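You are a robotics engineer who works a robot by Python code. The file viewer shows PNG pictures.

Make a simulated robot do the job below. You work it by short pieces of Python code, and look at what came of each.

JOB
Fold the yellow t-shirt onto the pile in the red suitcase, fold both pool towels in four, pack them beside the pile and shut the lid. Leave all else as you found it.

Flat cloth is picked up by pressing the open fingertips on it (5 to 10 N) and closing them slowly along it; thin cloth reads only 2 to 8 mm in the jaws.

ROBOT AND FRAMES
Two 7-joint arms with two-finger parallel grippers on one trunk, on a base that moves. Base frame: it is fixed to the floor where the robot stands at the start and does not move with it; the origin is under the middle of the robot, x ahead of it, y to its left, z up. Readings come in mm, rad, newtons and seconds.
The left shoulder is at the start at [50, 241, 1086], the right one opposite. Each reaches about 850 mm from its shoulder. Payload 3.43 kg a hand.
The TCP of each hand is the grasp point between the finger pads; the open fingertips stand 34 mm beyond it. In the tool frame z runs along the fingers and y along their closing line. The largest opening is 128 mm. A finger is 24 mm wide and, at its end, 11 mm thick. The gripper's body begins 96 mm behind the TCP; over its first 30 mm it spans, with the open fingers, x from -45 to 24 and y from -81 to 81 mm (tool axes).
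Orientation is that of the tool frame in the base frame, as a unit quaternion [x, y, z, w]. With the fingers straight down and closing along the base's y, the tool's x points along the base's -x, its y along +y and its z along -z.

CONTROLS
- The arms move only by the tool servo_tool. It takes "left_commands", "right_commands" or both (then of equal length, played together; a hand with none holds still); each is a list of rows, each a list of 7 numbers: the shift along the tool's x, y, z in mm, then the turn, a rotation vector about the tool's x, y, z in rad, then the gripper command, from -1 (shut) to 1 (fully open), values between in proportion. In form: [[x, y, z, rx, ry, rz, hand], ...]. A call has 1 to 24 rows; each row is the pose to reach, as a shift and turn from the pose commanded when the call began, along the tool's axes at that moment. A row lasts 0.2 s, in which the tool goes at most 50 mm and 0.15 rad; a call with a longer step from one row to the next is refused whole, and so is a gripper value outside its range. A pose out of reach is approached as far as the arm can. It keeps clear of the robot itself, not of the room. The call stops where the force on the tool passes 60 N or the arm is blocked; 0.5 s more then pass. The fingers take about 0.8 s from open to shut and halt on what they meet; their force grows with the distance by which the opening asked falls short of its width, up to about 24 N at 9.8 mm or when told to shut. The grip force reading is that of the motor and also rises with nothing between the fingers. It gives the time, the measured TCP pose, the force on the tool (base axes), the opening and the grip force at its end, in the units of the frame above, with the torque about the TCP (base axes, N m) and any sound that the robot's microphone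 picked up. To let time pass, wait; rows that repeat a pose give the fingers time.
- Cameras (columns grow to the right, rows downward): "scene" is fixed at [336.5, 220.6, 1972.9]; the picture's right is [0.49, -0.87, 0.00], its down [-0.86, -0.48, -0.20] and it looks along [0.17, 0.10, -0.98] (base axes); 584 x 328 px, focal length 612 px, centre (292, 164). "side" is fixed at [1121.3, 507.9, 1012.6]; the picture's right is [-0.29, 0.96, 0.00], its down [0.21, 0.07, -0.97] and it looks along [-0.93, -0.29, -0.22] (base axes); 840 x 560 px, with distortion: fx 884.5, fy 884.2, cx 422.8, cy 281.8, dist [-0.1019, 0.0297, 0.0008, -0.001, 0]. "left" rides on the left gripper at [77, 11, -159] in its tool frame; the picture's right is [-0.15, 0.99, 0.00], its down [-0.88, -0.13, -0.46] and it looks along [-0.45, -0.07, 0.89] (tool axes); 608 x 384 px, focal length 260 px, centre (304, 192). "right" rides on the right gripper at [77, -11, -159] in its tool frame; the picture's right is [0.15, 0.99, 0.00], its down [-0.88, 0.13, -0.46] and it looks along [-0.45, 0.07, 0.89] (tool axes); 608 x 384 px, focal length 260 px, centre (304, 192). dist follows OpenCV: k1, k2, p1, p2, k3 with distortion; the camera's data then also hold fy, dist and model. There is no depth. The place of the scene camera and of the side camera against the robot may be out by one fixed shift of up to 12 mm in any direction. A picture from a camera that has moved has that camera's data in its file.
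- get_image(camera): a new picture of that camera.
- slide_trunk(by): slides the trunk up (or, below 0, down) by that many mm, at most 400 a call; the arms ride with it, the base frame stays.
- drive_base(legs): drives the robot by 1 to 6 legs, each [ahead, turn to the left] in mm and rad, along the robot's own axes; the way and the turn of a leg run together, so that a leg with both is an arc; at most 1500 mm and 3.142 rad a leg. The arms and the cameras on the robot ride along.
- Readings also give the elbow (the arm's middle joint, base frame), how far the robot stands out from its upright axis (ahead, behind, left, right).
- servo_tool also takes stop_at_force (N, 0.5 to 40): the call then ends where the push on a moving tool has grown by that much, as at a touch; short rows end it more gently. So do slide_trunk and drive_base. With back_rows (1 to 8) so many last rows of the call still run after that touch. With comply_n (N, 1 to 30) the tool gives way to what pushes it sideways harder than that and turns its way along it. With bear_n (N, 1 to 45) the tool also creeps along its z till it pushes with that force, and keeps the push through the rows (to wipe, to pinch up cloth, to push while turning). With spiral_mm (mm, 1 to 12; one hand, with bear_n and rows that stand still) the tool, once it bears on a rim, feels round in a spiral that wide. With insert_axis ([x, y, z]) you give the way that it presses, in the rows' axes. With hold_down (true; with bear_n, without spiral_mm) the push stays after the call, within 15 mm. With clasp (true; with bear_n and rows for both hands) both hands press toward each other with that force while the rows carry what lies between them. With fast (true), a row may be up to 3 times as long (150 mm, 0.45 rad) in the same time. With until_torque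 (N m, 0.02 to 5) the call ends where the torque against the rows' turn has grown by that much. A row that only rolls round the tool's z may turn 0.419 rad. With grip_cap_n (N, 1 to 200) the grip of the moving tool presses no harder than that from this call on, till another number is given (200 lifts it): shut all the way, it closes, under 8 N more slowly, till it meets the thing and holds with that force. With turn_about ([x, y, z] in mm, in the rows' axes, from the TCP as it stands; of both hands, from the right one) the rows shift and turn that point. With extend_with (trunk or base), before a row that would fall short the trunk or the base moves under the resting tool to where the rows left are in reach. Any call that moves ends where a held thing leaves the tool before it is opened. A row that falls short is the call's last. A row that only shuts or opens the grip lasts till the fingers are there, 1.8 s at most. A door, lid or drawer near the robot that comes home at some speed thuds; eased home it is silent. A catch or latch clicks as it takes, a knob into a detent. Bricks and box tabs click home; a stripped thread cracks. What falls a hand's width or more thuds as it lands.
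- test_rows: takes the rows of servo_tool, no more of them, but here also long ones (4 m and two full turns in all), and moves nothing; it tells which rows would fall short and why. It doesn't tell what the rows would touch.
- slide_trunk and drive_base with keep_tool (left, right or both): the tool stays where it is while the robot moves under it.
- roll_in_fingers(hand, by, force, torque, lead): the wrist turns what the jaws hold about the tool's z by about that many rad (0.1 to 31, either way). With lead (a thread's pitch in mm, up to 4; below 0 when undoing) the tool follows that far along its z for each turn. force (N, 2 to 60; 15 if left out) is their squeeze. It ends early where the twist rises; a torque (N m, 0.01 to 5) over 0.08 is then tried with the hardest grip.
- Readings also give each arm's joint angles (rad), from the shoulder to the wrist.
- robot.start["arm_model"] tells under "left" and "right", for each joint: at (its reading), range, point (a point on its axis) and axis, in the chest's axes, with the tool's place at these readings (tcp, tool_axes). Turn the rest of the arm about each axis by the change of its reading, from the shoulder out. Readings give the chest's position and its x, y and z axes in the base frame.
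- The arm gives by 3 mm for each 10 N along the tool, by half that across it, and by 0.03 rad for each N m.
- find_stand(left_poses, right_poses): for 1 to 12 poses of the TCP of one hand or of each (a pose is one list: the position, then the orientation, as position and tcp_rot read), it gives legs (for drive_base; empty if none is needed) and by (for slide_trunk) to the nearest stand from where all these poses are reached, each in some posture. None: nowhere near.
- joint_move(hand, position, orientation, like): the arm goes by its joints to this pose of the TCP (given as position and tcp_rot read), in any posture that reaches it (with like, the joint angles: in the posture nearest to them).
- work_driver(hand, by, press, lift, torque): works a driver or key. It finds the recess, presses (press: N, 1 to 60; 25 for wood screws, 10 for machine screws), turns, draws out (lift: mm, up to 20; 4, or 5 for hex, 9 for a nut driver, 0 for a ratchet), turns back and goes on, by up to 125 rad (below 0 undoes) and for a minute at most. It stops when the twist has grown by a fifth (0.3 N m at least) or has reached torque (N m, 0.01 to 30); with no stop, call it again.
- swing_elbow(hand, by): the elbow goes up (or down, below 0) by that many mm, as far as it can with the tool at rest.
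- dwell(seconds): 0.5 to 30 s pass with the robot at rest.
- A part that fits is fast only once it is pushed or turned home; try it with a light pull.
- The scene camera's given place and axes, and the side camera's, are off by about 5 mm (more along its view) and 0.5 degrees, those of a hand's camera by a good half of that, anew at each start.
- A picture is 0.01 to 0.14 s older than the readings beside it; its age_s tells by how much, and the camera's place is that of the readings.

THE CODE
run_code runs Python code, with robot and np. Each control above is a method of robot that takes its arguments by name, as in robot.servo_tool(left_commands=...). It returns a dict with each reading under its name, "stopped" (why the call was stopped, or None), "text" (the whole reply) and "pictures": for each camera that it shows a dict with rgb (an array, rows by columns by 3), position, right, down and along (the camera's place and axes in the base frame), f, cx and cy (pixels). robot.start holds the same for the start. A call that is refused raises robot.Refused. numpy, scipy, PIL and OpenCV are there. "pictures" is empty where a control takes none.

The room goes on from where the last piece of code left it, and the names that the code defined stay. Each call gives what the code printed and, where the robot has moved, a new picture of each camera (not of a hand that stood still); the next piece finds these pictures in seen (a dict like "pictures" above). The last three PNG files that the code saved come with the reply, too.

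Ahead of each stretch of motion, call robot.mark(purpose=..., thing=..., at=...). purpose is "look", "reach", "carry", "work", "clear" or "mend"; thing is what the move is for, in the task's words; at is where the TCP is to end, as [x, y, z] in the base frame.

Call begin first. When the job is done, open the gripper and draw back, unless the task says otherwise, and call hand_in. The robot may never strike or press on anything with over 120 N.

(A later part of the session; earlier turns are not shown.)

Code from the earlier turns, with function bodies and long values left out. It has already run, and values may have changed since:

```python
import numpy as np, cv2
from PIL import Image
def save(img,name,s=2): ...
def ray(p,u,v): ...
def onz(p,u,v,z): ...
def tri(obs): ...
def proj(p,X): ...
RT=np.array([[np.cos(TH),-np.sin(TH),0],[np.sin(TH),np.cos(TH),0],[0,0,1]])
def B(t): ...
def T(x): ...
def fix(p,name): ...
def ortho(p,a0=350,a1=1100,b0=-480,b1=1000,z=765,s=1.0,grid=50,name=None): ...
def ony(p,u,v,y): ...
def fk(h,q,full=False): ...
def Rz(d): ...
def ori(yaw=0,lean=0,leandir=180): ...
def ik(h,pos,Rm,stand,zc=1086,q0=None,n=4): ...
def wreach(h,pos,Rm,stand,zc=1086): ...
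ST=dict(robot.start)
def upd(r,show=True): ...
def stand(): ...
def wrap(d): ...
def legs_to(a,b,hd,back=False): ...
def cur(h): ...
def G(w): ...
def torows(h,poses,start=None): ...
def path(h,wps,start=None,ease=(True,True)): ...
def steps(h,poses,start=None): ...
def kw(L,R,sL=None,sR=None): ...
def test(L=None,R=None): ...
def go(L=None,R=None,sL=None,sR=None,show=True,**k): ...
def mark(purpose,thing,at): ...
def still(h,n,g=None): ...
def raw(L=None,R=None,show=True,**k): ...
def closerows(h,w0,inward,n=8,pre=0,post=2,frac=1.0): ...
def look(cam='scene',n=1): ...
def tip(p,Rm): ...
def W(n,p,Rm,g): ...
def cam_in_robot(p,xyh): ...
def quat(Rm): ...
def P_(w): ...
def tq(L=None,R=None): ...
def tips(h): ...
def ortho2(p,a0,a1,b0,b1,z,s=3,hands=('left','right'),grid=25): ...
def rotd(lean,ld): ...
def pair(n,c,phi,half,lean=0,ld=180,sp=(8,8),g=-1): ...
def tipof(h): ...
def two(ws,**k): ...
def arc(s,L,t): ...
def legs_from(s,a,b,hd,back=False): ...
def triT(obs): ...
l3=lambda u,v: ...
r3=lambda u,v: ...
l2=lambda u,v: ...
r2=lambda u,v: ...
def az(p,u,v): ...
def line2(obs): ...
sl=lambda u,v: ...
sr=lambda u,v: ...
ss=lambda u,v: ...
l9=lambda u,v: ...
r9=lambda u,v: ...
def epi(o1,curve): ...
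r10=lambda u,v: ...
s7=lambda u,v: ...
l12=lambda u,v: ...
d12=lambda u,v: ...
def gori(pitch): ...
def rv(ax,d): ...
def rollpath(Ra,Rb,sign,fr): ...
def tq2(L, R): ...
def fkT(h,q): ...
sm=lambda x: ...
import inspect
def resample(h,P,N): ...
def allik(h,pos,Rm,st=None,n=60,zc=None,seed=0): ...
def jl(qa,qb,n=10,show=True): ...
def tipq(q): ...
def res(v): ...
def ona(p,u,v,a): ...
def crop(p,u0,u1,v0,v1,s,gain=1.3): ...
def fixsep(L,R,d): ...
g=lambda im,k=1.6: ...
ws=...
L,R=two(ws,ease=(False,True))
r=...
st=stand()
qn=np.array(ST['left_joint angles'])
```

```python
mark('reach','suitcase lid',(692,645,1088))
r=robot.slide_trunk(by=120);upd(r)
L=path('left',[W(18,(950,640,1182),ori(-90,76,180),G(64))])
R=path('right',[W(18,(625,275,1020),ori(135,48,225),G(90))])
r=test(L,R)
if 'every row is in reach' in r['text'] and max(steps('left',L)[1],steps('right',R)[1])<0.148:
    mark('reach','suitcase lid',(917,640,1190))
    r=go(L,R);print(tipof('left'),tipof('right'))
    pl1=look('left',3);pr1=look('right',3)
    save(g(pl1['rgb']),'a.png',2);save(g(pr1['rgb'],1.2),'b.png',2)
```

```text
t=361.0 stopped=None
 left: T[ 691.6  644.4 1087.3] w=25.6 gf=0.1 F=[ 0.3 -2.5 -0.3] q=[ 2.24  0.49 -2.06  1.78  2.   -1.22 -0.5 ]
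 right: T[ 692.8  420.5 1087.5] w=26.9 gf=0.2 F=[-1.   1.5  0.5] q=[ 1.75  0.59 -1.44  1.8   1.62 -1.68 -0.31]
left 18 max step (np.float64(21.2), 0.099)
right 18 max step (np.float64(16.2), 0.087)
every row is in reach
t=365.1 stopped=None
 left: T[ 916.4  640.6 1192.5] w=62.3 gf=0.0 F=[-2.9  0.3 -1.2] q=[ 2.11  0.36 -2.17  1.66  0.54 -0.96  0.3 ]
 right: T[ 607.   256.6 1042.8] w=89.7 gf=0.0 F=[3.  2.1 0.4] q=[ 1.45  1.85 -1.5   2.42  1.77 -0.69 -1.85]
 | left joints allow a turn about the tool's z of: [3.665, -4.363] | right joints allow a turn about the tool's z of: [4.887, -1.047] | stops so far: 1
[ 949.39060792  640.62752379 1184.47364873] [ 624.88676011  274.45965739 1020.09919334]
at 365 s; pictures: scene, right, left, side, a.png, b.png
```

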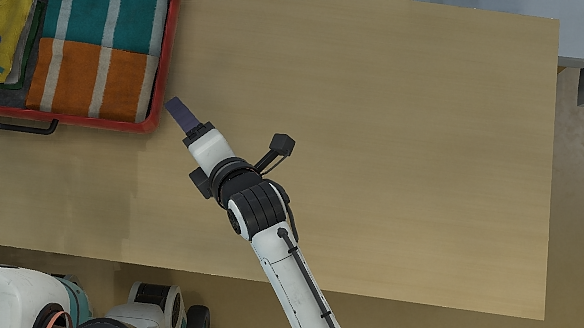

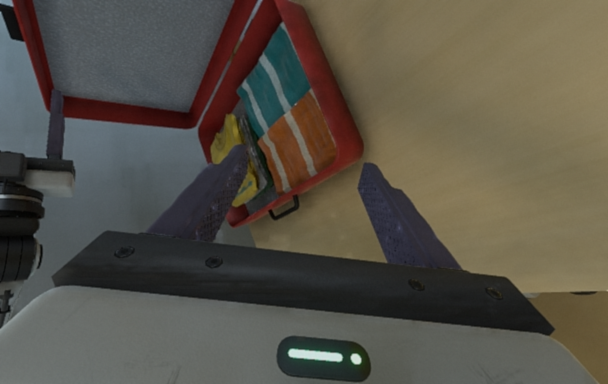

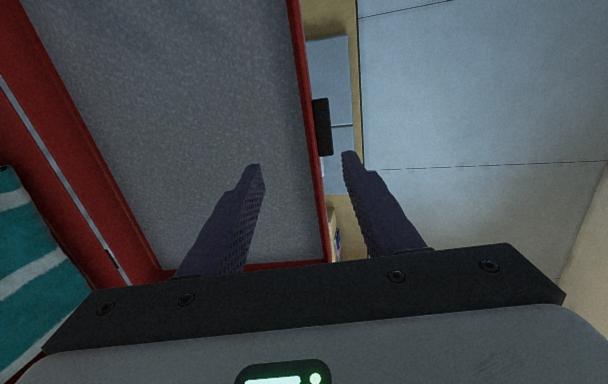

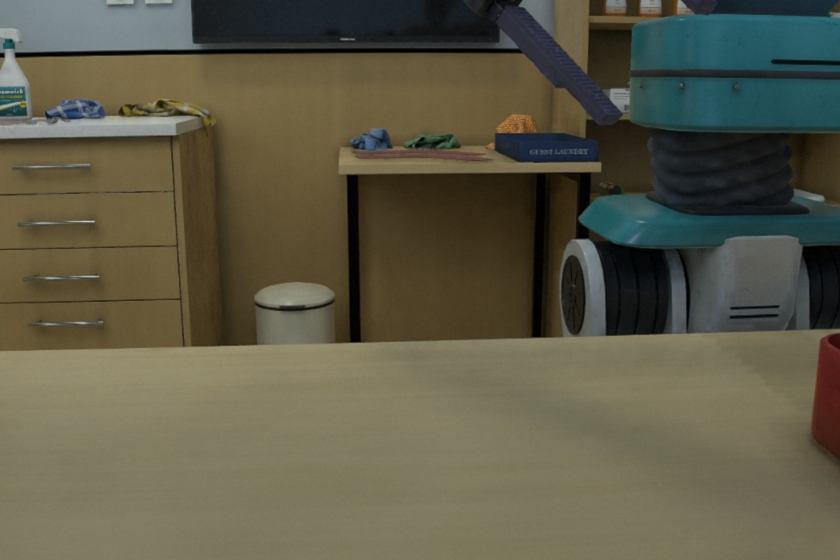

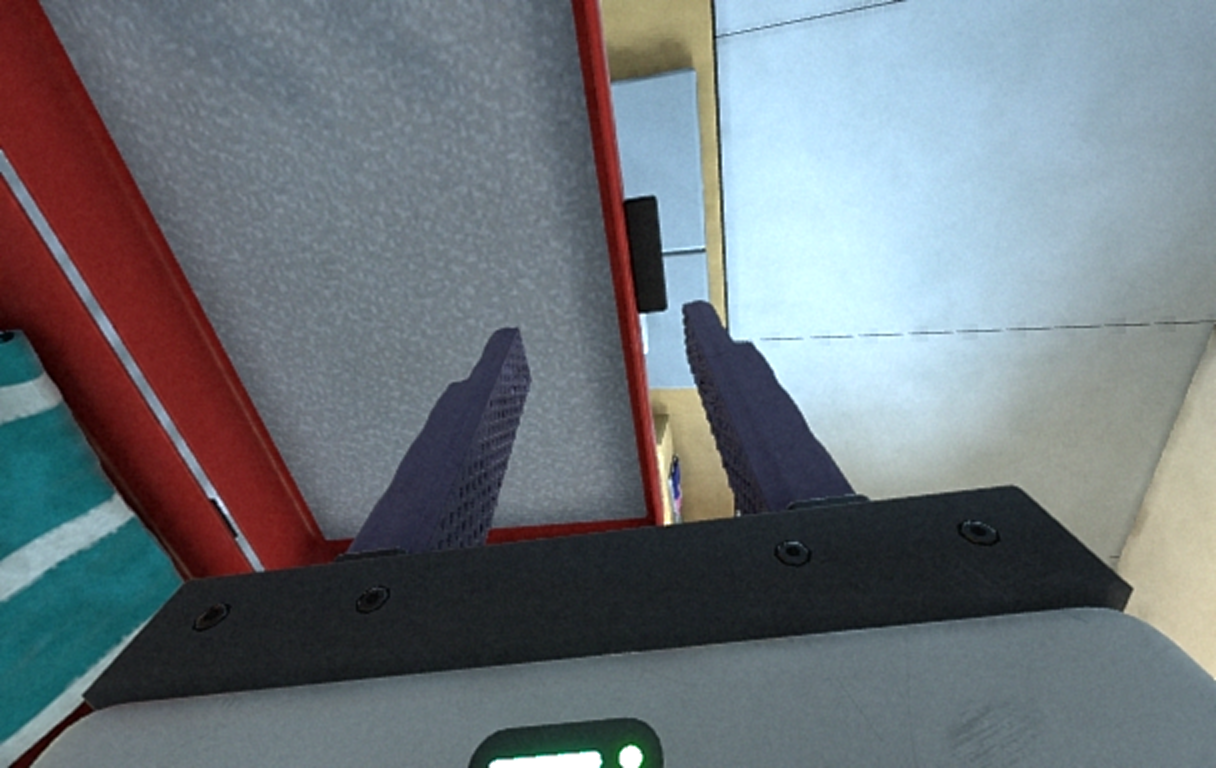

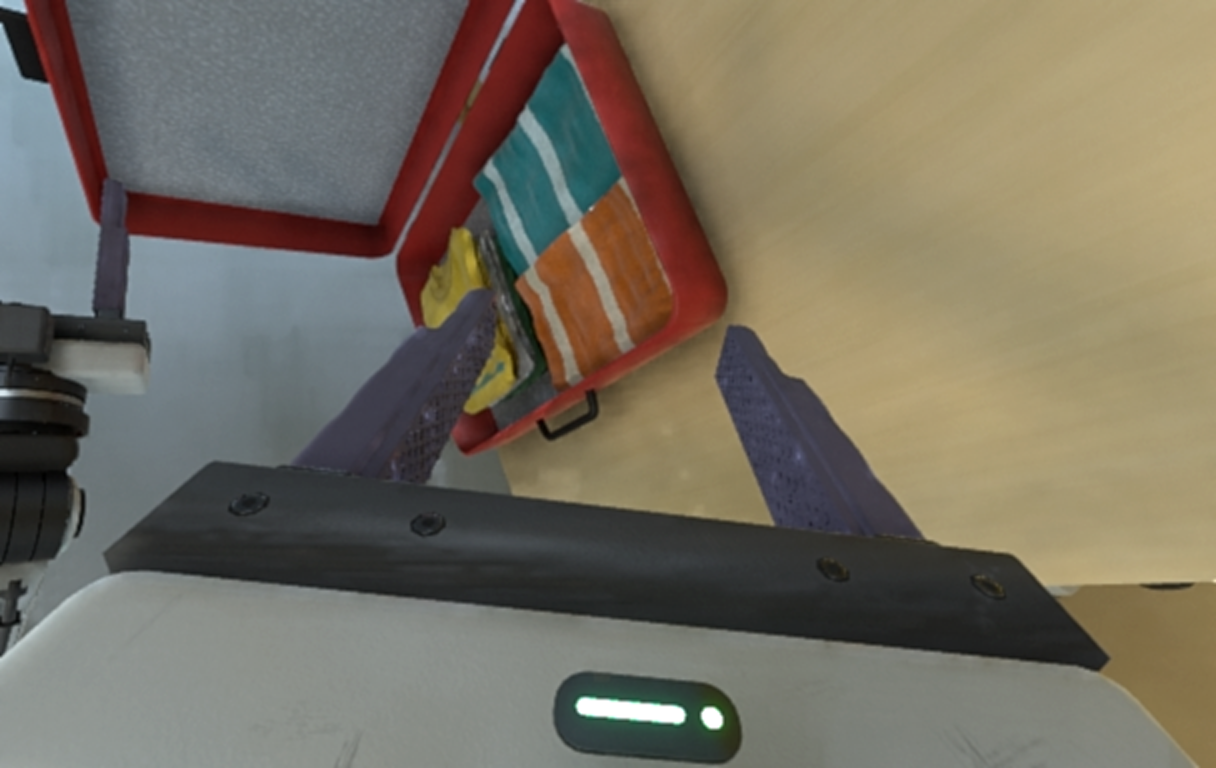

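```python
def zg(p,u0,u1,v0,v1,s,gain=1.6,step=10):
    im=crop(p,u0,u1,v0,v1,s,gain).copy()
    for u in range(int(np.ceil(u0/step))*step,u1,step):
        x=int((u-u0)*s);cv2.line(im,(x,0),(x,8),(255,255,0),1);cv2.putText(im,str(u),(x+1,20),0,0.4,(255,255,0),1)
    for v in range(int(np.ceil(v0/step))*step,v1,step):
        y=int((v-v0)*s);cv2.line(im,(0,y),(8,y),(255,255,0),1);cv2.putText(im,str(v),(10,y+4),0,0.4,(255,255,0),1)
    return im
Image.fromarray(np.hstack([zg(pl1,290,350,85,175,10,2.0),zg(pr1,0,60,0,90,10,1.8)])).save('a.png')
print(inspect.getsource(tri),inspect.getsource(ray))
```

```text
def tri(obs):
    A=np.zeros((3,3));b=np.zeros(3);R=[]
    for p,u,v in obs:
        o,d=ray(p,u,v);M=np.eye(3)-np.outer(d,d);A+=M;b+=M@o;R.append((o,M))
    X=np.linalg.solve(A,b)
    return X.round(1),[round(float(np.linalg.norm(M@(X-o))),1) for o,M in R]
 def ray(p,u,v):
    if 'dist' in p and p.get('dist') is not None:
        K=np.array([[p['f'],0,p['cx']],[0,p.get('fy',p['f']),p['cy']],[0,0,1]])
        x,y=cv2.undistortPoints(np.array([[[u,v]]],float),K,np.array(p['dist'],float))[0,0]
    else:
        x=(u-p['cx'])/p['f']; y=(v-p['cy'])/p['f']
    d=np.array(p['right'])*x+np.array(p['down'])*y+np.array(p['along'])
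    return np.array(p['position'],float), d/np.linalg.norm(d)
at 365 s; pictures: a.png
```

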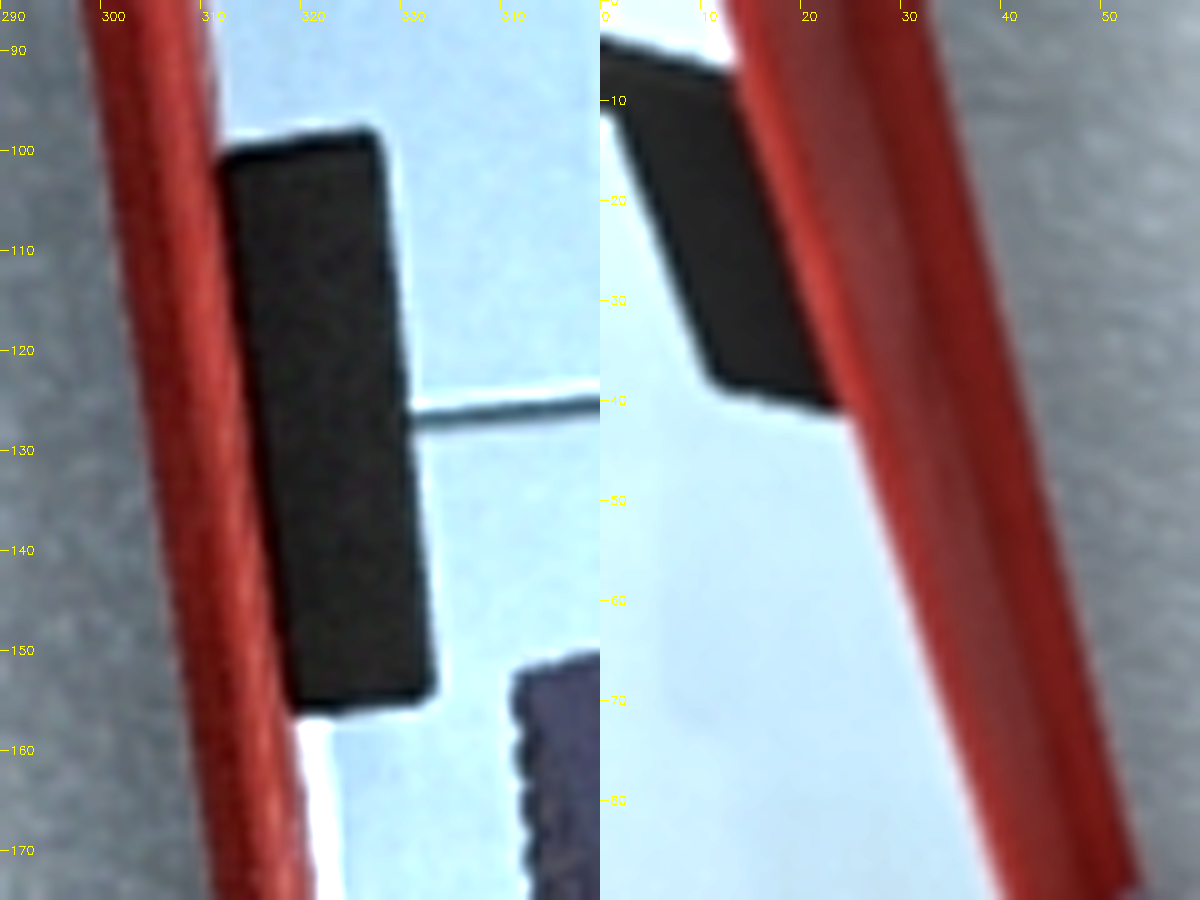

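```python
print('tab left tip',triT([(pl1,328,97.7),(pr1,11,39)]))
print('tab left root',triT([(pl1,311.8,99.5),(pr1,24.8,41.5)]))
print('tab right root',triT([(pl1,319,156.6),(pr1,13.8,7.2)]))
def azray(p,u,v):
    o,d=ray(p,u,v);o=T(o);d=RT.T@d;return o,d
def line2(obs):
    # intersection in the a-z plane of rays onto a line along b
    A=[];b=[]
    for p,u,v in obs:
        o,d=azray(p,u,v);n=np.array([-d[2],d[0]]);n/=np.linalg.norm(n);A.append(n);b.append(n@o[[0,2]])
    x=np.linalg.lstsq(np.array(A),np.array(b),rcond=None)[0];return x.round(1),(np.array(A)@x-b).round(1)
print('tab tip edge',line2([(pl1,331,126),(pr1,6,25)]))
print('rim outer',line2([(pl1,311.8,99.5),(pl1,319,156.6),(pr1,24.8,41.5),(pr1,38,85)]))
print('wall/back inner corner',line2([(pl1,299,95),(pl1,309,168),(pr1,42.5,40)]))
print('cam',azray(pl1,304,192),azray(pr1,304,192))
Image.fromarray(np.hstack([zg(pl1,0,150,60,300,4,2.0,20),zg(pr1,170,290,0,240,4,1.8,20)])).save('a.png')
```

```text
tab left tip (array([1071.,  676., 1188.]), [1.4, 1.4])
tab left root (array([1070.,  676., 1170.]), [0.5, 0.5])
tab right root (array([1071.,  606., 1170.]), [0.0, 0.0])
tab tip edge (array([1084.2, 1187. ]), array([0., 0.]))
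rim outer (array([1071.7, 1170.1]), array([-0.1,  0.1,  0.3, -0.3]))
wall/back inner corner (array([1109.9, 1144.5]), array([-0.6,  0.6,  0. ]))
cam (array([ 765.05326734,  717.7693976 , 1241.8       ]), array([ 0.84968645, -0.44966177, -0.2753856 ])) (array([ 582.24340936,  123.75222123, 1158.3       ]), array([ 0.11927092,  0.75433025, -0.64556976]))
at 365 s; pictures: a.png
```

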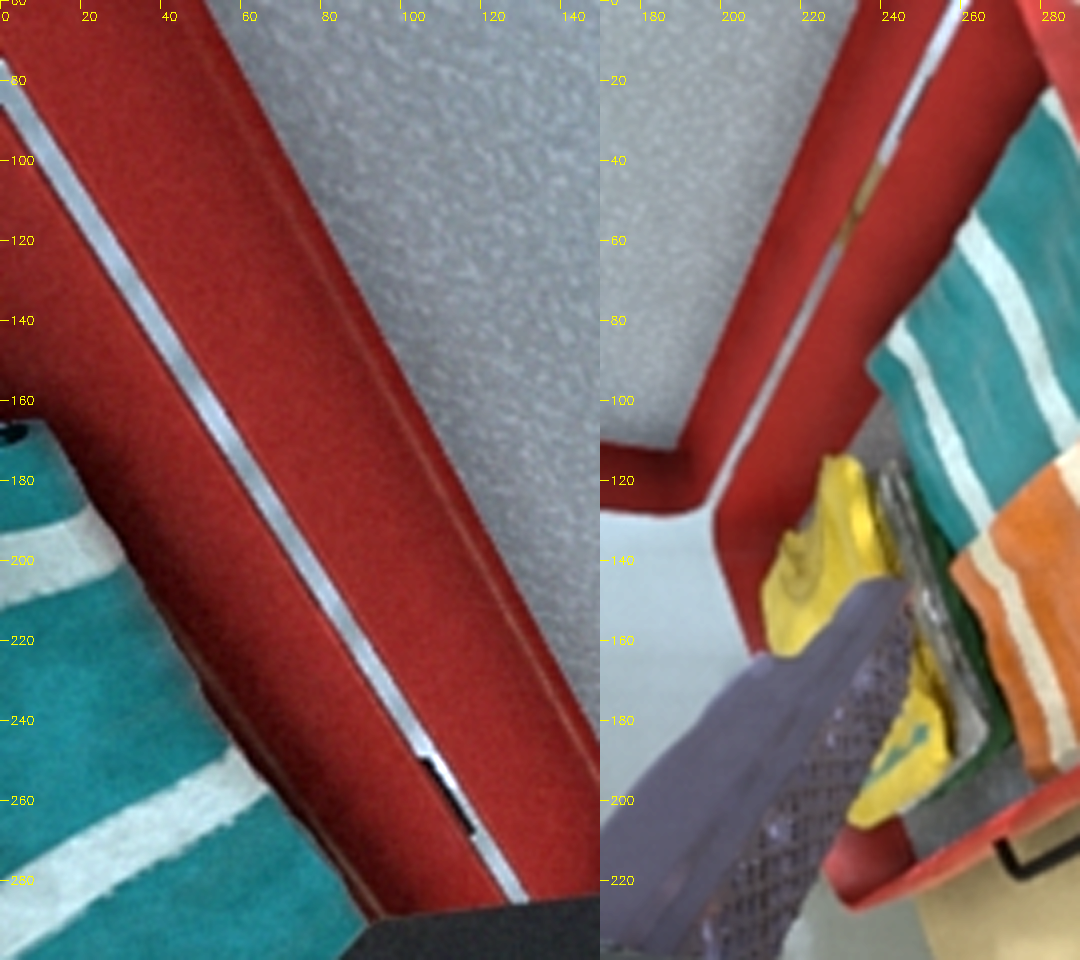

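```python
print('gap centre',line2([(pl1,56.5,170),(pl1,20,113),(pl1,94,230),(pr1,250,21),(pr1,215,90)]))
print('case far rim',line2([(pl1,53.5,170),(pl1,91.5,230),(pr1,252,21),(pr1,216.5,90)]))
print('lid low rim',line2([(pl1,59.5,170),(pl1,96.5,230),(pr1,248,21),(pr1,213.5,90)]))
print('lid low inner corner',line2([(pl1,100,155),(pl1,135,222),(pr1,212,56)]))
Image.fromarray(np.hstack([zg(pr1,170,380,0,240,4,1.5,20)])).save('a.png')
ps=look('side',4);Image.fromarray(zg(ps,780,840,320,480,6,2.0,10)).save('b.png')
```

```text
gap centre (array([992.8, 836.5]), array([-0.2,  0.4, -0.2, -0.1,  0.1]))
case far rim (array([992. , 833.1]), array([ 0.1, -0.1, -0.1,  0.1]))
lid low rim (array([994.5, 839.2]), array([-0.1,  0.1, -0.1,  0.1]))
lid low inner corner (array([1051.1,  841.7]), array([-0.3,  0.3,  0. ]))
at 365 s; pictures: a.png, b.png
```

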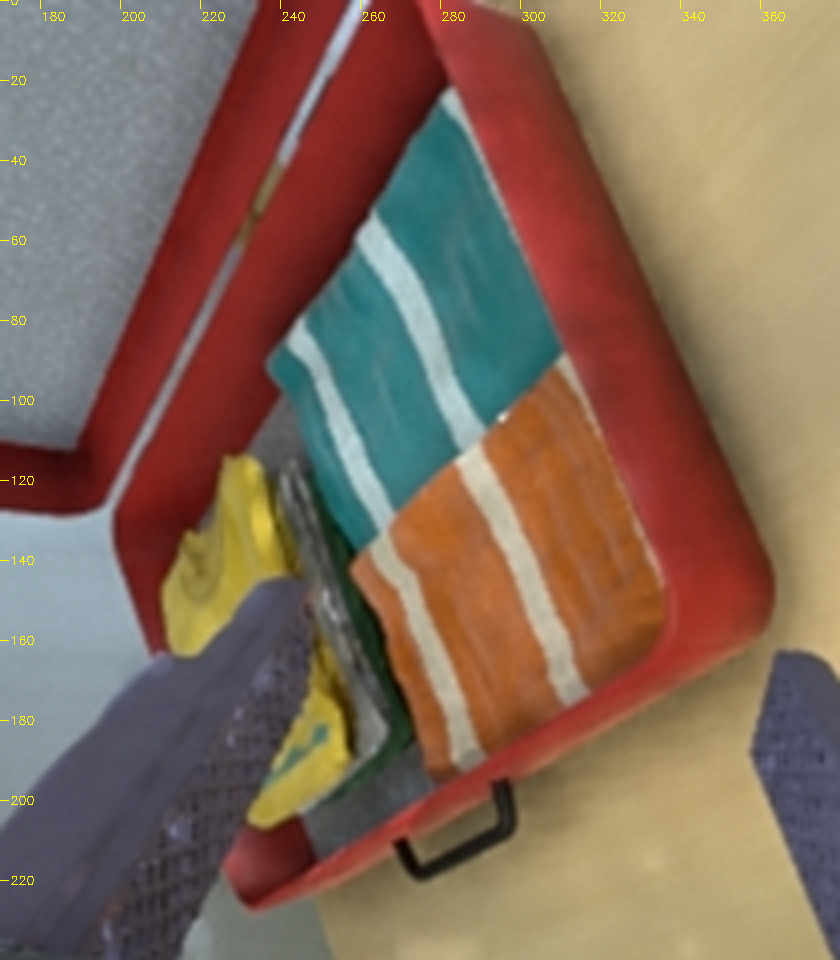

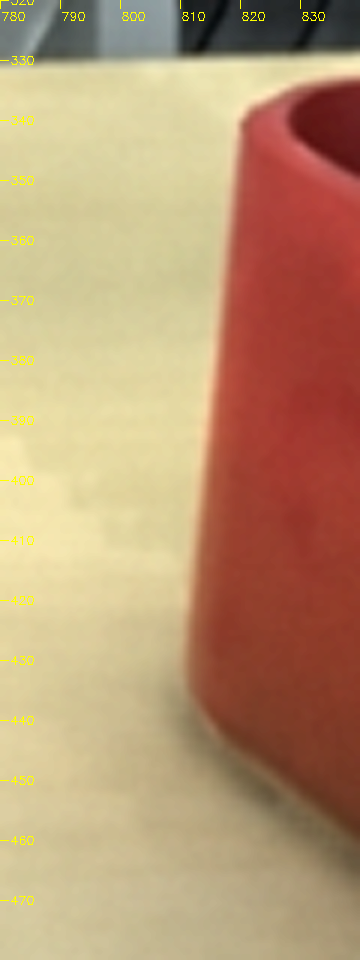

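```python
HG=np.array([993.,836.])
def lidP(th,pitch,s,t,b=641):
    A=HG+361*np.array([-np.cos(np.radians(th)),np.sin(np.radians(th))])
    d=np.array([np.cos(np.radians(pitch)),-np.sin(np.radians(pitch))]);u=np.array([-d[1],d[0]])
    P=A+s*d+t*u;return np.array([P[0],b,P[1]])
Rg=ori(-90,68,180)
print(lidP(103,22,24,-12.6))
L=path('left',[W(7,lidP(103,22,-35,-12.6),Rg,G(56)),W(13,lidP(103,22,24,-12.6),Rg,G(50))])
r=test(L,None)
if 'every row is in reach' in r['text']:
    mark('reach','suitcase lid',L[-1][0])
    r=go(L,None);print(tipof('left'),ST['chest position'])
    pl2=look('left',3);pr2=look('right',3)
    Image.fromarray(np.hstack([zg(pl2,220,400,80,260,5,2.0,20),zg(pr2,0,60,0,180,5,1.8,20)])).save('a.png')
```

```text
[1091.73970005  641.         1167.07451858]
left 13 max step (np.float64(17.6), 0.031)
every row is in reach
t=368.1 stopped=None
 left: T[1059.9  640.8 1178.9] w=51.4 gf=0.1 F=[-1.5 -1.3  0.2] q=[ 1.83  0.02 -2.08  0.62  1.21 -0.57 -0.55]
 right: T[ 607.2  256.7 1042.8] w=89.7 gf=0.1 F=[2.6 1.  0.9] q=[ 1.45  1.85 -1.5   2.42  1.77 -0.7  -1.85]
 | left joints allow a turn about the tool's z of: [2.443, -3.665] | stops so far: 1
[1091.35175414  640.80736937 1165.9095156 ] [14.9, 568.4, 1207.4]
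at 368 s; pictures: scene, left, side, a.png
```

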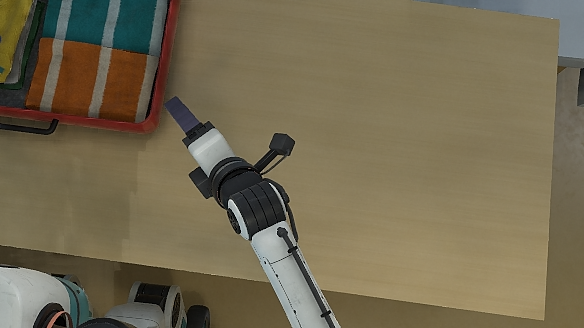

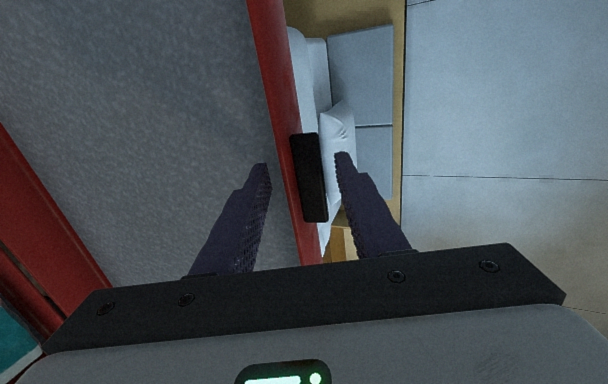

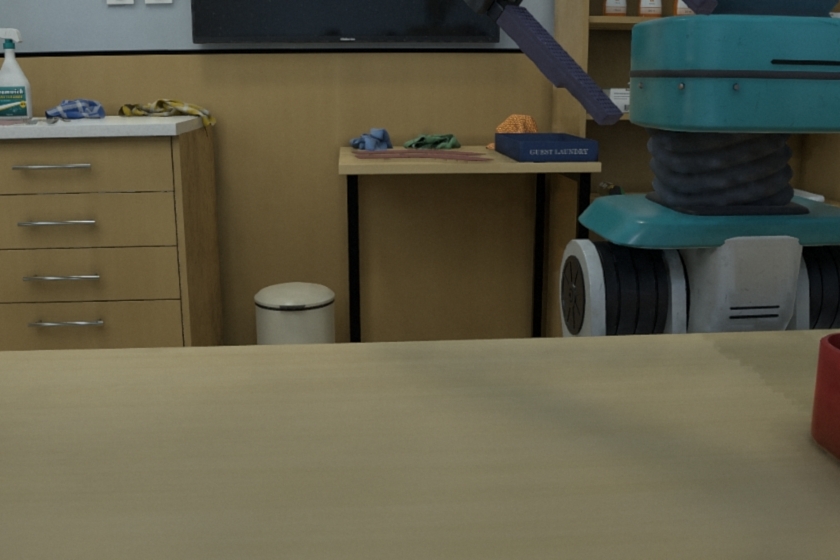

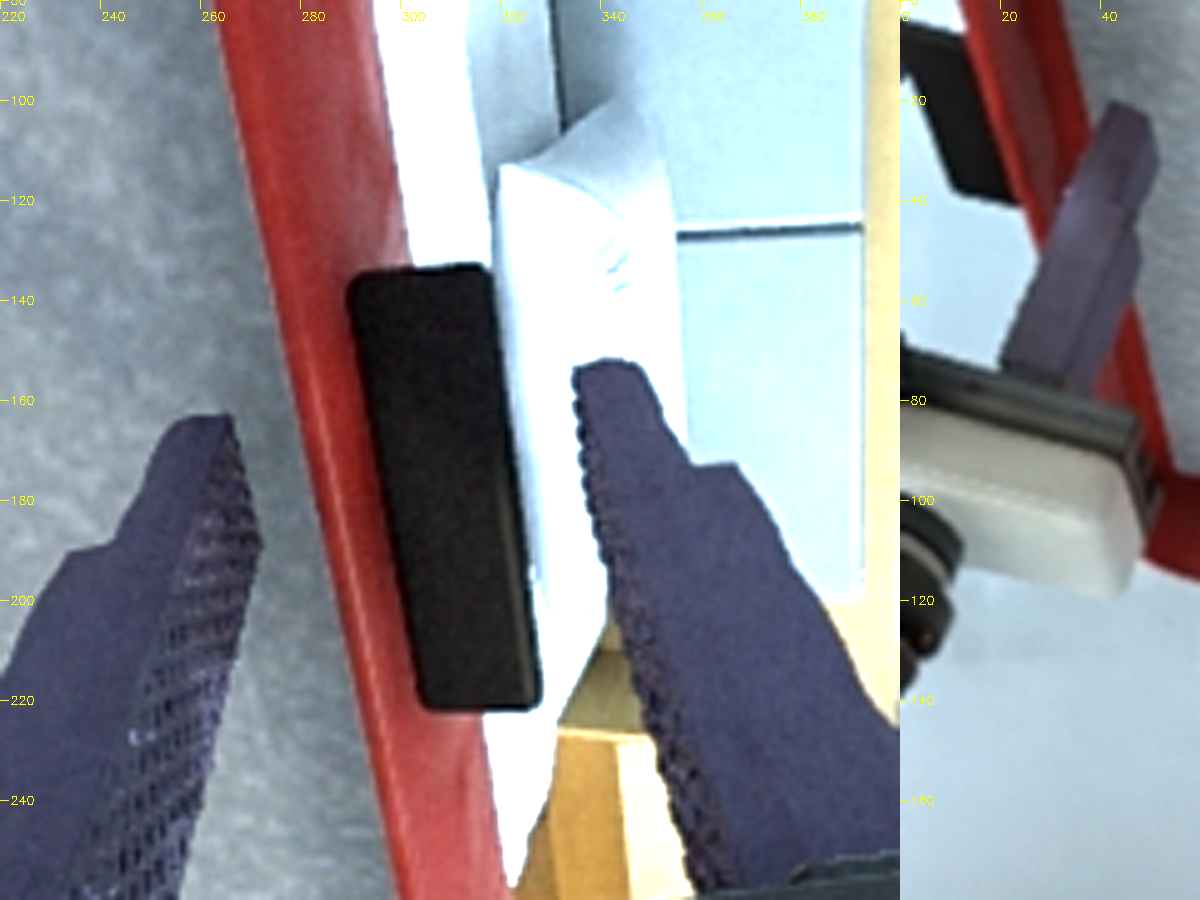

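```python
def lidf(x):
    v=np.array(x)-HG;er=np.array([-np.cos(np.radians(103)),np.sin(np.radians(103))]);en=np.array([er[1],-er[0]]);return np.round([v@er,v@en],1)
def toolf(x):
    t=tipof('left')[[0,2]];z=cur('left')[1][[0,2],2];z/=np.linalg.norm(z);u=np.array([-z[1],z[0]]);v=np.array(x)-t;return np.round([v@z,v@u],1)
for nm,obs in (('tab top front',[(pl2,319,180),(pr1,6,25)]),('tab top back',[(pl2,322.7,180),(pl1,331,126)]),('tab root',[(pl2,297,180),(pl1,315,126)]),('rim inner',[(pl2,282,180),(pl1,310.3,126)]),('rim inner r',[(pl2,282,180),(pr1,28,40)]),('rim outer r',[(pl2,286,180),(pr1,24.3,40)])):
    x,e=line2(obs);print(nm,x,'lid r,n',lidf(x),'tool s,t',toolf(x))
print('tab left tip',triT([(pl1,328,97.7),(pl2,317,132.5)]),triT([(pl2,315,132.5),(pr1,11,39)]))
print('tab right tip',triT([(pl1,333.5,155),(pl2,328,221.5)]))
for u in (282,319,322.7):
    o,d=azray(pl2,u,180)
    for a in (1068,1074,1080):
        x=(o+d*(a-o[0])/d[0]);print(u,x.round(1),lidf(x[[0,2]]),toolf(x[[0,2]]))
# finger pads as seen
for uv in ((266.5,163.5),(335,153.5)):
    o,d=azray(pl2,*uv);x=o+d*(653-o[1])/d[1];print(uv,x.round(1),toolf(x[[0,2]]))
```

```text
tab top front [1072.1 1186.3] lid r,n [359.1  -1.7] tool s,t [-25.6  11.5]
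tab top back [1072.1 1189.1] lid r,n [361.8  -2.4] tool s,t [-26.7  14.1]
tab root [1069.6 1170.4] lid r,n [343.1  -0.6] tool s,t [-21.8  -4.2]
rim inner [1051.1 1169.4] lid r,n [337.9 -18.4] tool s,t [-38.5 -12.2]
rim inner r [1058.6 1164.8] lid r,n [335.1 -10. ] tool s,t [-29.8 -13.5]
rim outer r [1056.  1169.4] lid r,n [339.  -13.6] tool s,t [-34.  -10.3]
tab left tip (array([1073.,  675., 1189.]), [0.1, 0.1]) (array([1072.,  676., 1187.]), [1.0, 1.0])
tab right tip (array([1072.,  607., 1189.]), [0.3, 0.3])
282 [1068.   642.3 1159. ] [331.6   0.4] [-18.9 -15.3]
282 [1074.   639.2 1155.4] [329.4   7.1] [-12.  -16.4]
282 [1080.   636.2 1151.7] [327.2  13.8] [ -5.1 -17.5]
319 [1068.   643.4 1188. ] [359.9  -6.1] [-30.   11.5]
319 [1074.   640.4 1185.5] [3.588e+02 3.000e-01] [-23.5  11.5]
319 [1080.   637.4 1183. ] [357.7   6.7] [-17.   11.5]
322.7 [1068.   643.5 1190.7] [362.5  -6.7] [-31.1  14. ]
322.7 [1074.   640.5 1188.3] [ 3.615e+02 -3.000e-01] [-24.6  14.1]
322.7 [1080.   637.5 1185.9] [360.5   6.1] [-18.1  14.2]
(266.5, 163.5) [1073.2  653.  1145.5] [ -9.  -25.8]
(335, 153.5) [1093.4  653.  1192.9] [-8.5 25.8]
at 368 s; pictures: none, as the robot has not moved
```

```python
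TH0=101.3
def lidpt(th,r_,n_):
    er=np.array([-np.cos(np.radians(th)),np.sin(np.radians(th))]);en=np.array([er[1],-er[0]]);return HG+r_*er+n_*en
def du(p):
    d=np.array([np.cos(np.radians(p)),-np.sin(np.radians(p))]);return d,np.array([-d[1],d[0]])
def gripP(th,p,s):
    M=(lidpt(th,335.4,0)+lidpt(th,360.3,16))/2;d,u=du(p);P=M+s*d;return np.array([P[0],641,P[1]])
t0=tipof('left');d,u=du(22);e=t0[[0,2]]-gripP(TH0,22,0)[[0,2]];s0=e@d;print('s0',s0,'t0',e@u)
mark('work','suitcase lid',cur('left')[0])
r=raw([[0,0,0,0,0,0,G(w)] for w in (40,30,20,10)]+[[0,0,0,0,0,0,-1]],None,grip_cap_n=16)
print(tipof('left'))
```

```text
s0 24.32710852314383 t0 -0.5572022937604952
t=370.1 stopped=None
 left: T[1060.7  641.1 1181.2] w=28.3 gf=14.6 F=[-0.5 -3.1  2.6] q=[ 1.83  0.02 -2.08  0.62  1.19 -0.57 -0.52]
 right: T[ 606.9  256.7 1042.9] w=89.7 gf=0.0 F=[2.4 1.  0.8] q=[ 1.45  1.85 -1.5   2.42  1.77 -0.7  -1.85]
 | stops so far: 1
[1092.25664536  641.25237726 1168.61241026]
at 370 s; pictures: scene, left, side
```

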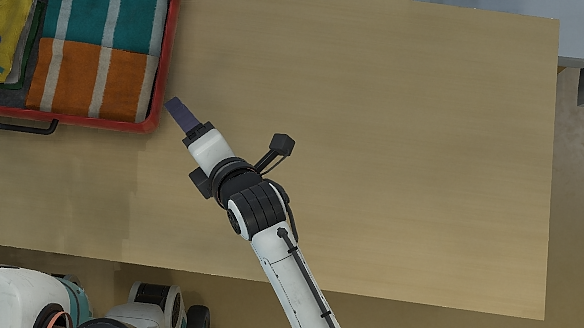

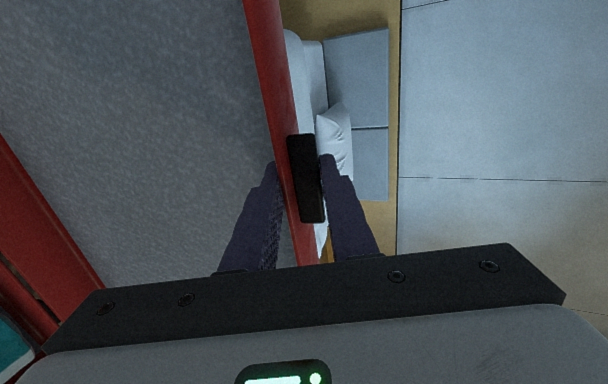

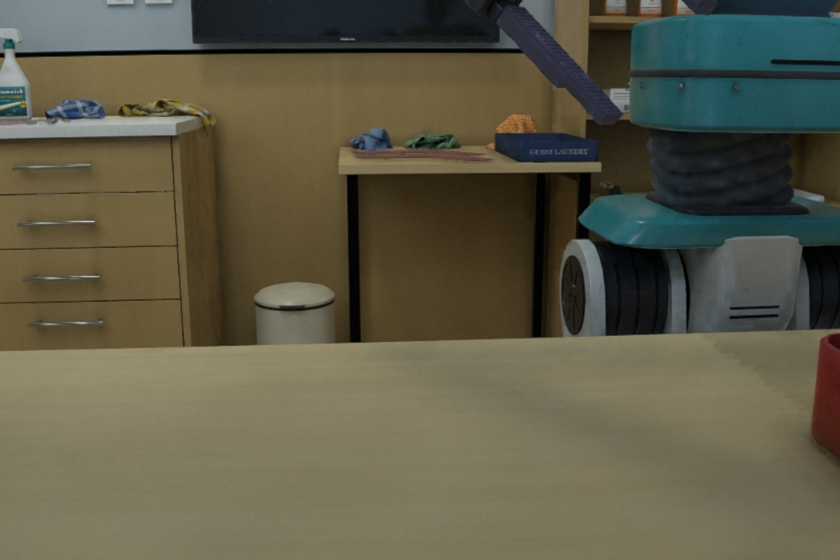

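```python
def arcrows(ths,ps,s=24.3,dt=0.8):
    out=[]
    for th,p in zip(ths,ps):
        Rm=ori(-90,90-p,180);P=gripP(th,p,s);d,u=du(p);P[[0,2]]+=dt*u
        out.append((tip(P,Rm),Rm,-1))
    return out
ths=[100.3,98.8,97,95];ps=[21.7,21.2,20.6,20]
L=arcrows(ths,ps);test(L,None)
mark('work','suitcase lid',arcrows([66],[10])[0][0])
r=go(L,None,stop_at_force=12)
F=T(r['left_wrist_force']);print(F,tipof('left'))
if not r['stopped'] and np.linalg.norm(F)<10 and r['left_width']>24:
    k=np.arange(1,15)/14;s_=k+0.33*np.sin(np.pi*k)/np.pi*1.6-0.2*np.sin(2*np.pi*k)/(2*np.pi)*2
    ths=95-29*s_;ps=20-10*s_
    L=arcrows(ths,ps);print(ths.round(1));rr=test(L,None)
    if 'every row is in reach' in rr['text']:
        r=go(L,None);print(tipof('left'))
```

```text
left 4 max step (np.float64(12.2), 0.01)
every row is in reach
t=372.2 stopped=None
 left: T[1023.7  640.9 1186.7] w=29.3 gf=14.7 F=[ 4.4 -3.2  3.4] q=[ 1.95  0.16 -2.14  1.    0.92 -0.64 -0.16]
 right: T[ 607.1  256.6 1042.9] w=89.7 gf=0.1 F=[2.5 1.1 1. ] q=[ 1.45  1.85 -1.49  2.42  1.77 -0.7  -1.85]
 | left joints allow a turn about the tool's z of: [2.967, -4.363] | stops so far: 1
[ 4.44925346 -3.15976956  3.4       ] [1055.69409223  640.83366251 1175.18961646]
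[92.6 90.2 87.5 84.7 81.7 78.6 75.6 72.9 70.5 68.7 67.4 66.6 66.2 66. ]
left 14 max step (np.float64(18.8), 0.019)
every row is in reach
t=375.4 stopped=None
 left: T[ 847.   639.7 1159.5] w=31.7 gf=13.2 F=[-0.5 -6.1 -0.9] q=[ 2.04  0.47 -2.13  1.97  0.32 -1.23  0.41]
 right: T[ 607.1  256.3 1042.8] w=89.7 gf=0.1 F=[2.4 0.8 0.4] q=[ 1.45  1.85 -1.49  2.42  1.77 -0.7  -1.85]
 | left joints allow a turn about the tool's z of: [3.84, -4.363] | stops so far: 1
[ 880.43652027  639.30930015 1153.4690258 ]
at 375 s; pictures: scene, left, side
```

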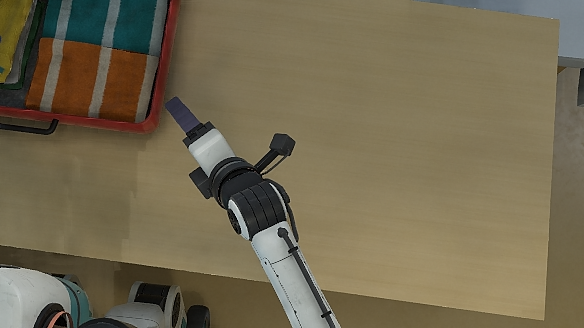

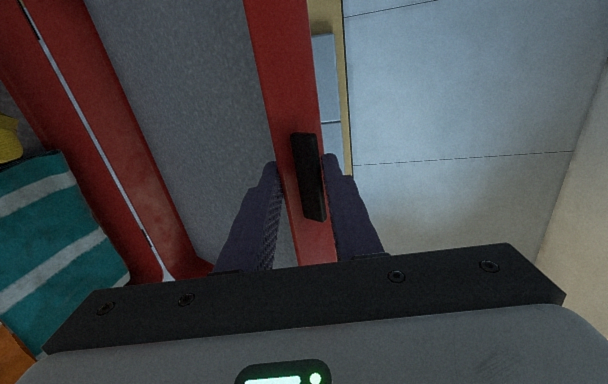

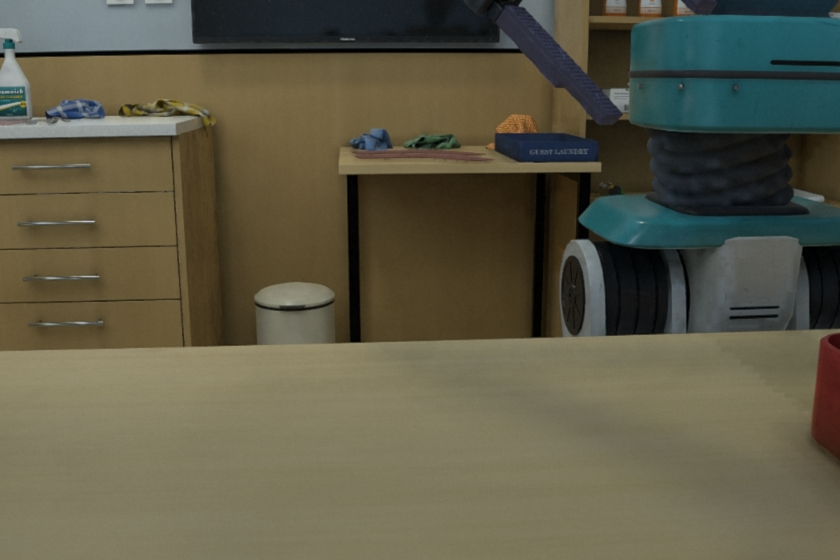

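```python
def restP(th,p,sA,w,dt=-0.5):
    """lower pad under the rim's inner edge or the tab, whichever is lower; tip sA beyond the tab's front edge"""
    d,u=du(p);C=lidpt(th,335.4,0);A=lidpt(th,360.3,8.7)
    t=min(C@u,A@u)+dt+w/2;P=(A@d+sA)*d+t*u
    return np.array([P[0],641,P[1]])
def restrows(ths,ps,sAs,ws):
    out=[]
    for th,p,s,w in zip(ths,ps,sAs,ws):
        Rm=ori(-90,90-p,180);out.append((tip(restP(th,p,s,w),Rm),Rm,G(w)))
    return out
d,u=du(10);print('now',tipof('left'),'sA',(tipof('left')[[0,2]]-lidpt(66,360.3,8.7))@d,restP(66,10,30.5,31.7))
N=13;k=np.arange(1,N+1)/N;s_=k-0.6*np.sin(2*np.pi*k)/(2*np.pi)
ths=66-26*s_;ps=10+16*s_;sAs=31+17*s_;ws=np.minimum(90,33+np.arange(1,N+1)*7)
L=restrows(ths,ps,sAs,ws);rr=test(L,None)
for th,p,s in zip(ths,ps,sAs):
    d,u=du(p);print(round(th,1),round(p+90-th),'overlap on rim',round(lidpt(th,360.3,8.7)@d+s-lidpt(th,335.4,0)@d,1),end=' | ')
if 'every row is in reach' in rr['text']:
    mark('work','suitcase lid',L[-1][0])
    r=go(L,None,grip_cap_n=200);print(tipof('left'))
    pl3=look('left',2);pr3=look('right',2)
    Image.fromarray(np.hstack([zg(pl3,180,420,60,260,4,1.8,20),zg(pr3,20,220,40,240,4,1.5,20)])).save('a.png')
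```

```text
now [ 880.43652027  639.30930015 1153.4690258 ] sA 28.283270902962503 [ 882.67334886  641.         1153.389077  ]
left 13 max step (np.float64(14.7), 0.034)
every row is in reach
65.2 35 overlap on rim 24.2 | 64.0 37 overlap on rim 24.2 | 62.5 40 overlap on rim 24.1 | 60.3 43 overlap on rim 24.0 | 57.6 47 overlap on rim 24.0 | 54.6 52 overlap on rim 24.0 | 51.4 58 overlap on rim 24.2 | 48.4 63 overlap on rim 24.5 | 45.7 67 overlap on rim 24.8 | 43.5 70 overlap on rim 25.2 | 42.0 73 overlap on rim 25.5 | 40.8 75 overlap on rim 25.7 | 40.0 76 overlap on rim 25.9 | t=378.5 stopped=None
 left: T[ 747.5  642.9 1094.5] w=89.4 gf=0.1 F=[-0.2 -0.9 -0.3] q=[ 2.07  0.51 -2.1   2.25  0.6  -1.36  0.42]
 right: T[ 607.4  256.9 1043.1] w=89.7 gf=0.1 F=[2.2 0.5 0.8] q=[ 1.45  1.85 -1.49  2.42  1.77 -0.7  -1.85]
 | left joints allow a turn about the tool's z of: [3.84, -4.363] | stops so far: 1
[ 777.93999909  643.16954638 1079.4522892 ]
at 378 s; pictures: scene, left, side, a.png
```

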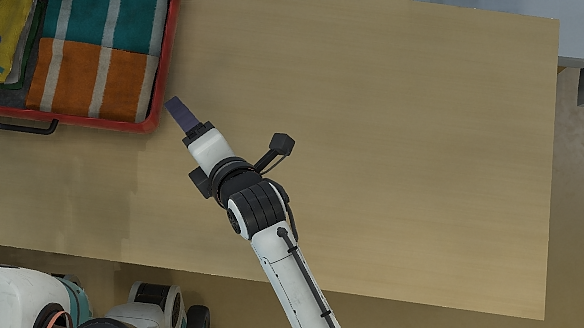

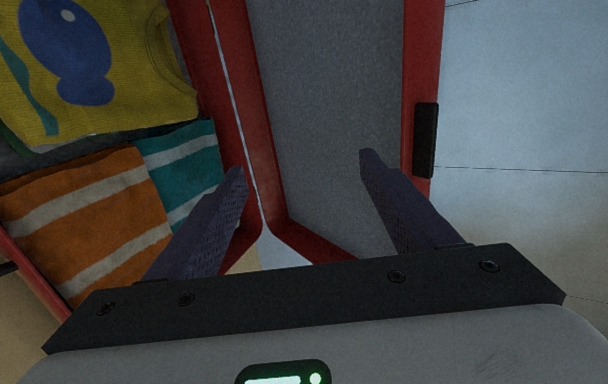

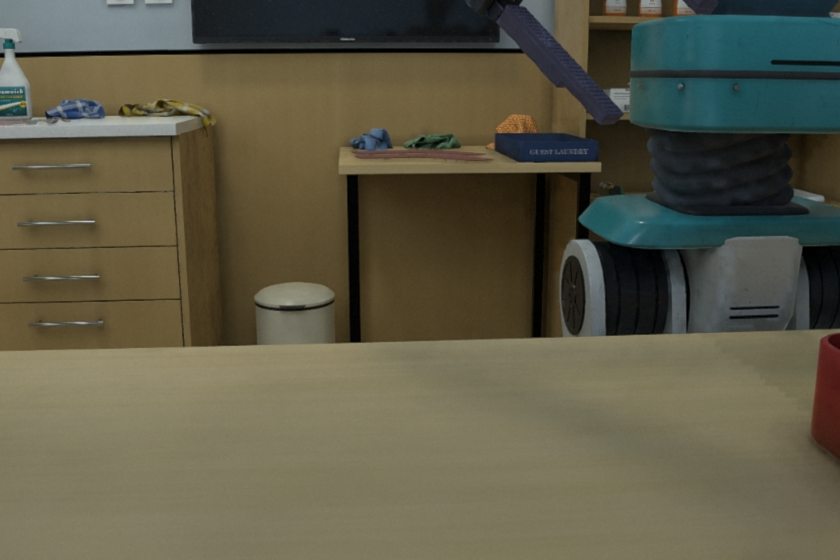

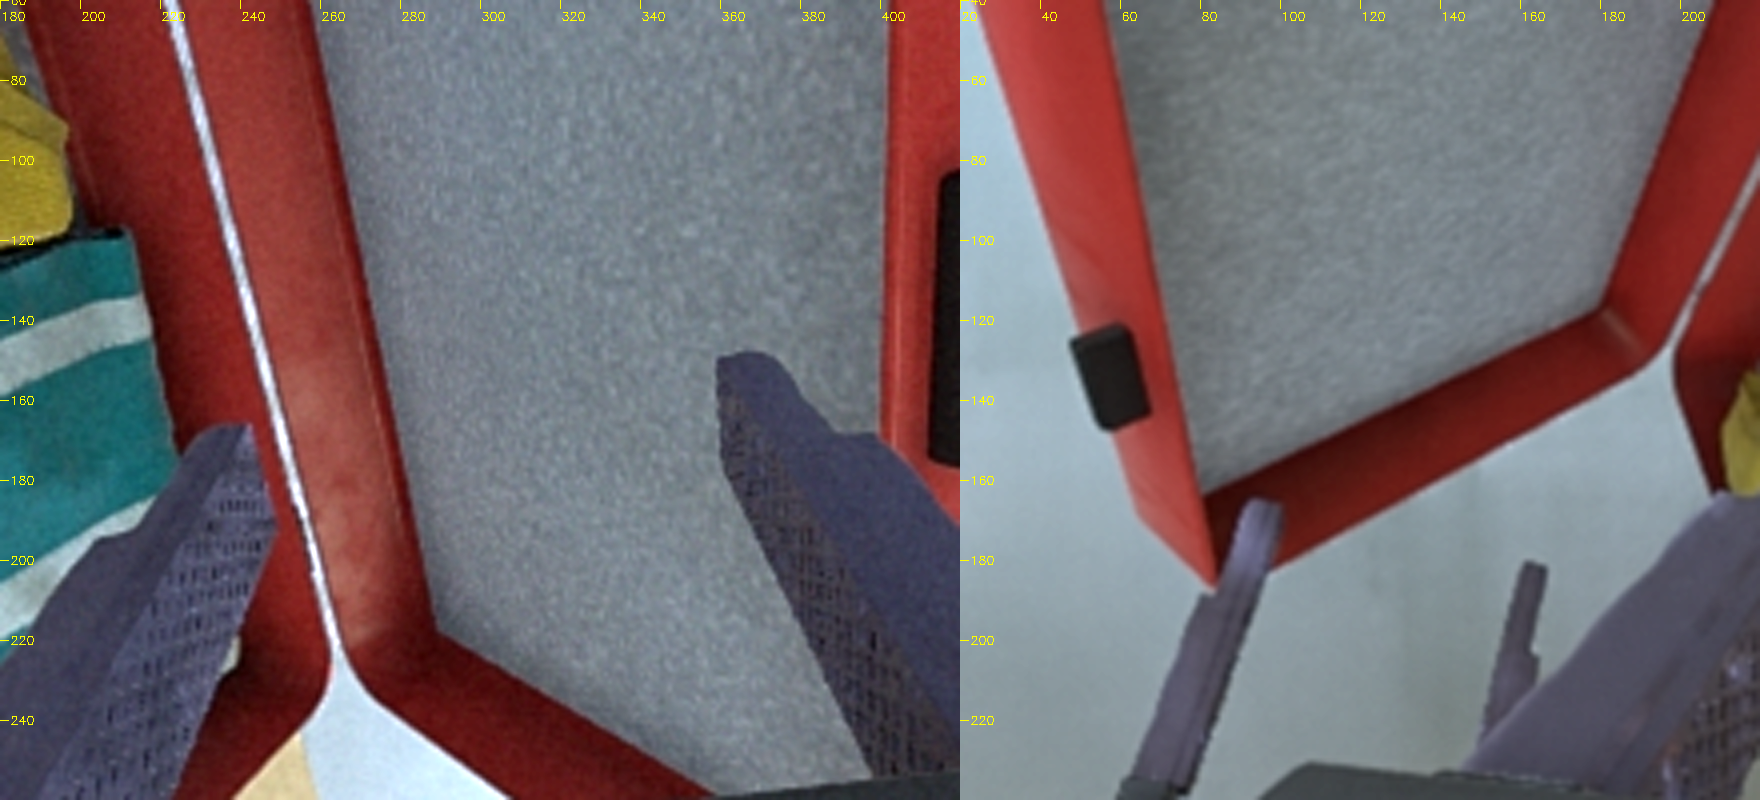

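```python
Image.fromarray(np.hstack([zg(pl3,380,470,80,200,8,2.2,10),zg(pr3,20,110,80,200,8,1.5,10)])).save('a.png')
def pol(x):
    v=np.array(x)-HG;return round(float(np.degrees(np.arctan2(v[1],-v[0]))),1),round(float(np.linalg.norm(v)),1)
for nm,obs in (('rim',[(pl3,400.5,140),(pr3,73,135)]),('tab root low',[(pl3,413.5,140),(pr3,65,132)]),('tab tip top',[(pl3,435,140),(pr3,52,137)]),('silh',[(pl3,437,80),(pr3,42,100)])):
    x,e=line2(obs);print(nm,x,pol(x))
print(T(pl3['position']),T(pr3['position']))
```

```text
rim [ 848.3 1142.6] (64.7, 339.0)
tab root low [ 881.6 1150.2] (70.5, 333.4)
tab tip top [ 898.3 1169. ] (74.1, 346.2)
silh [ 893.5 1166.7] (73.3, 345.3)
[ 609.93644734  719.06251481 1175.6       ] [ 582.87300714  124.25581495 1158.7       ]
at 378 s; pictures: a.png
```

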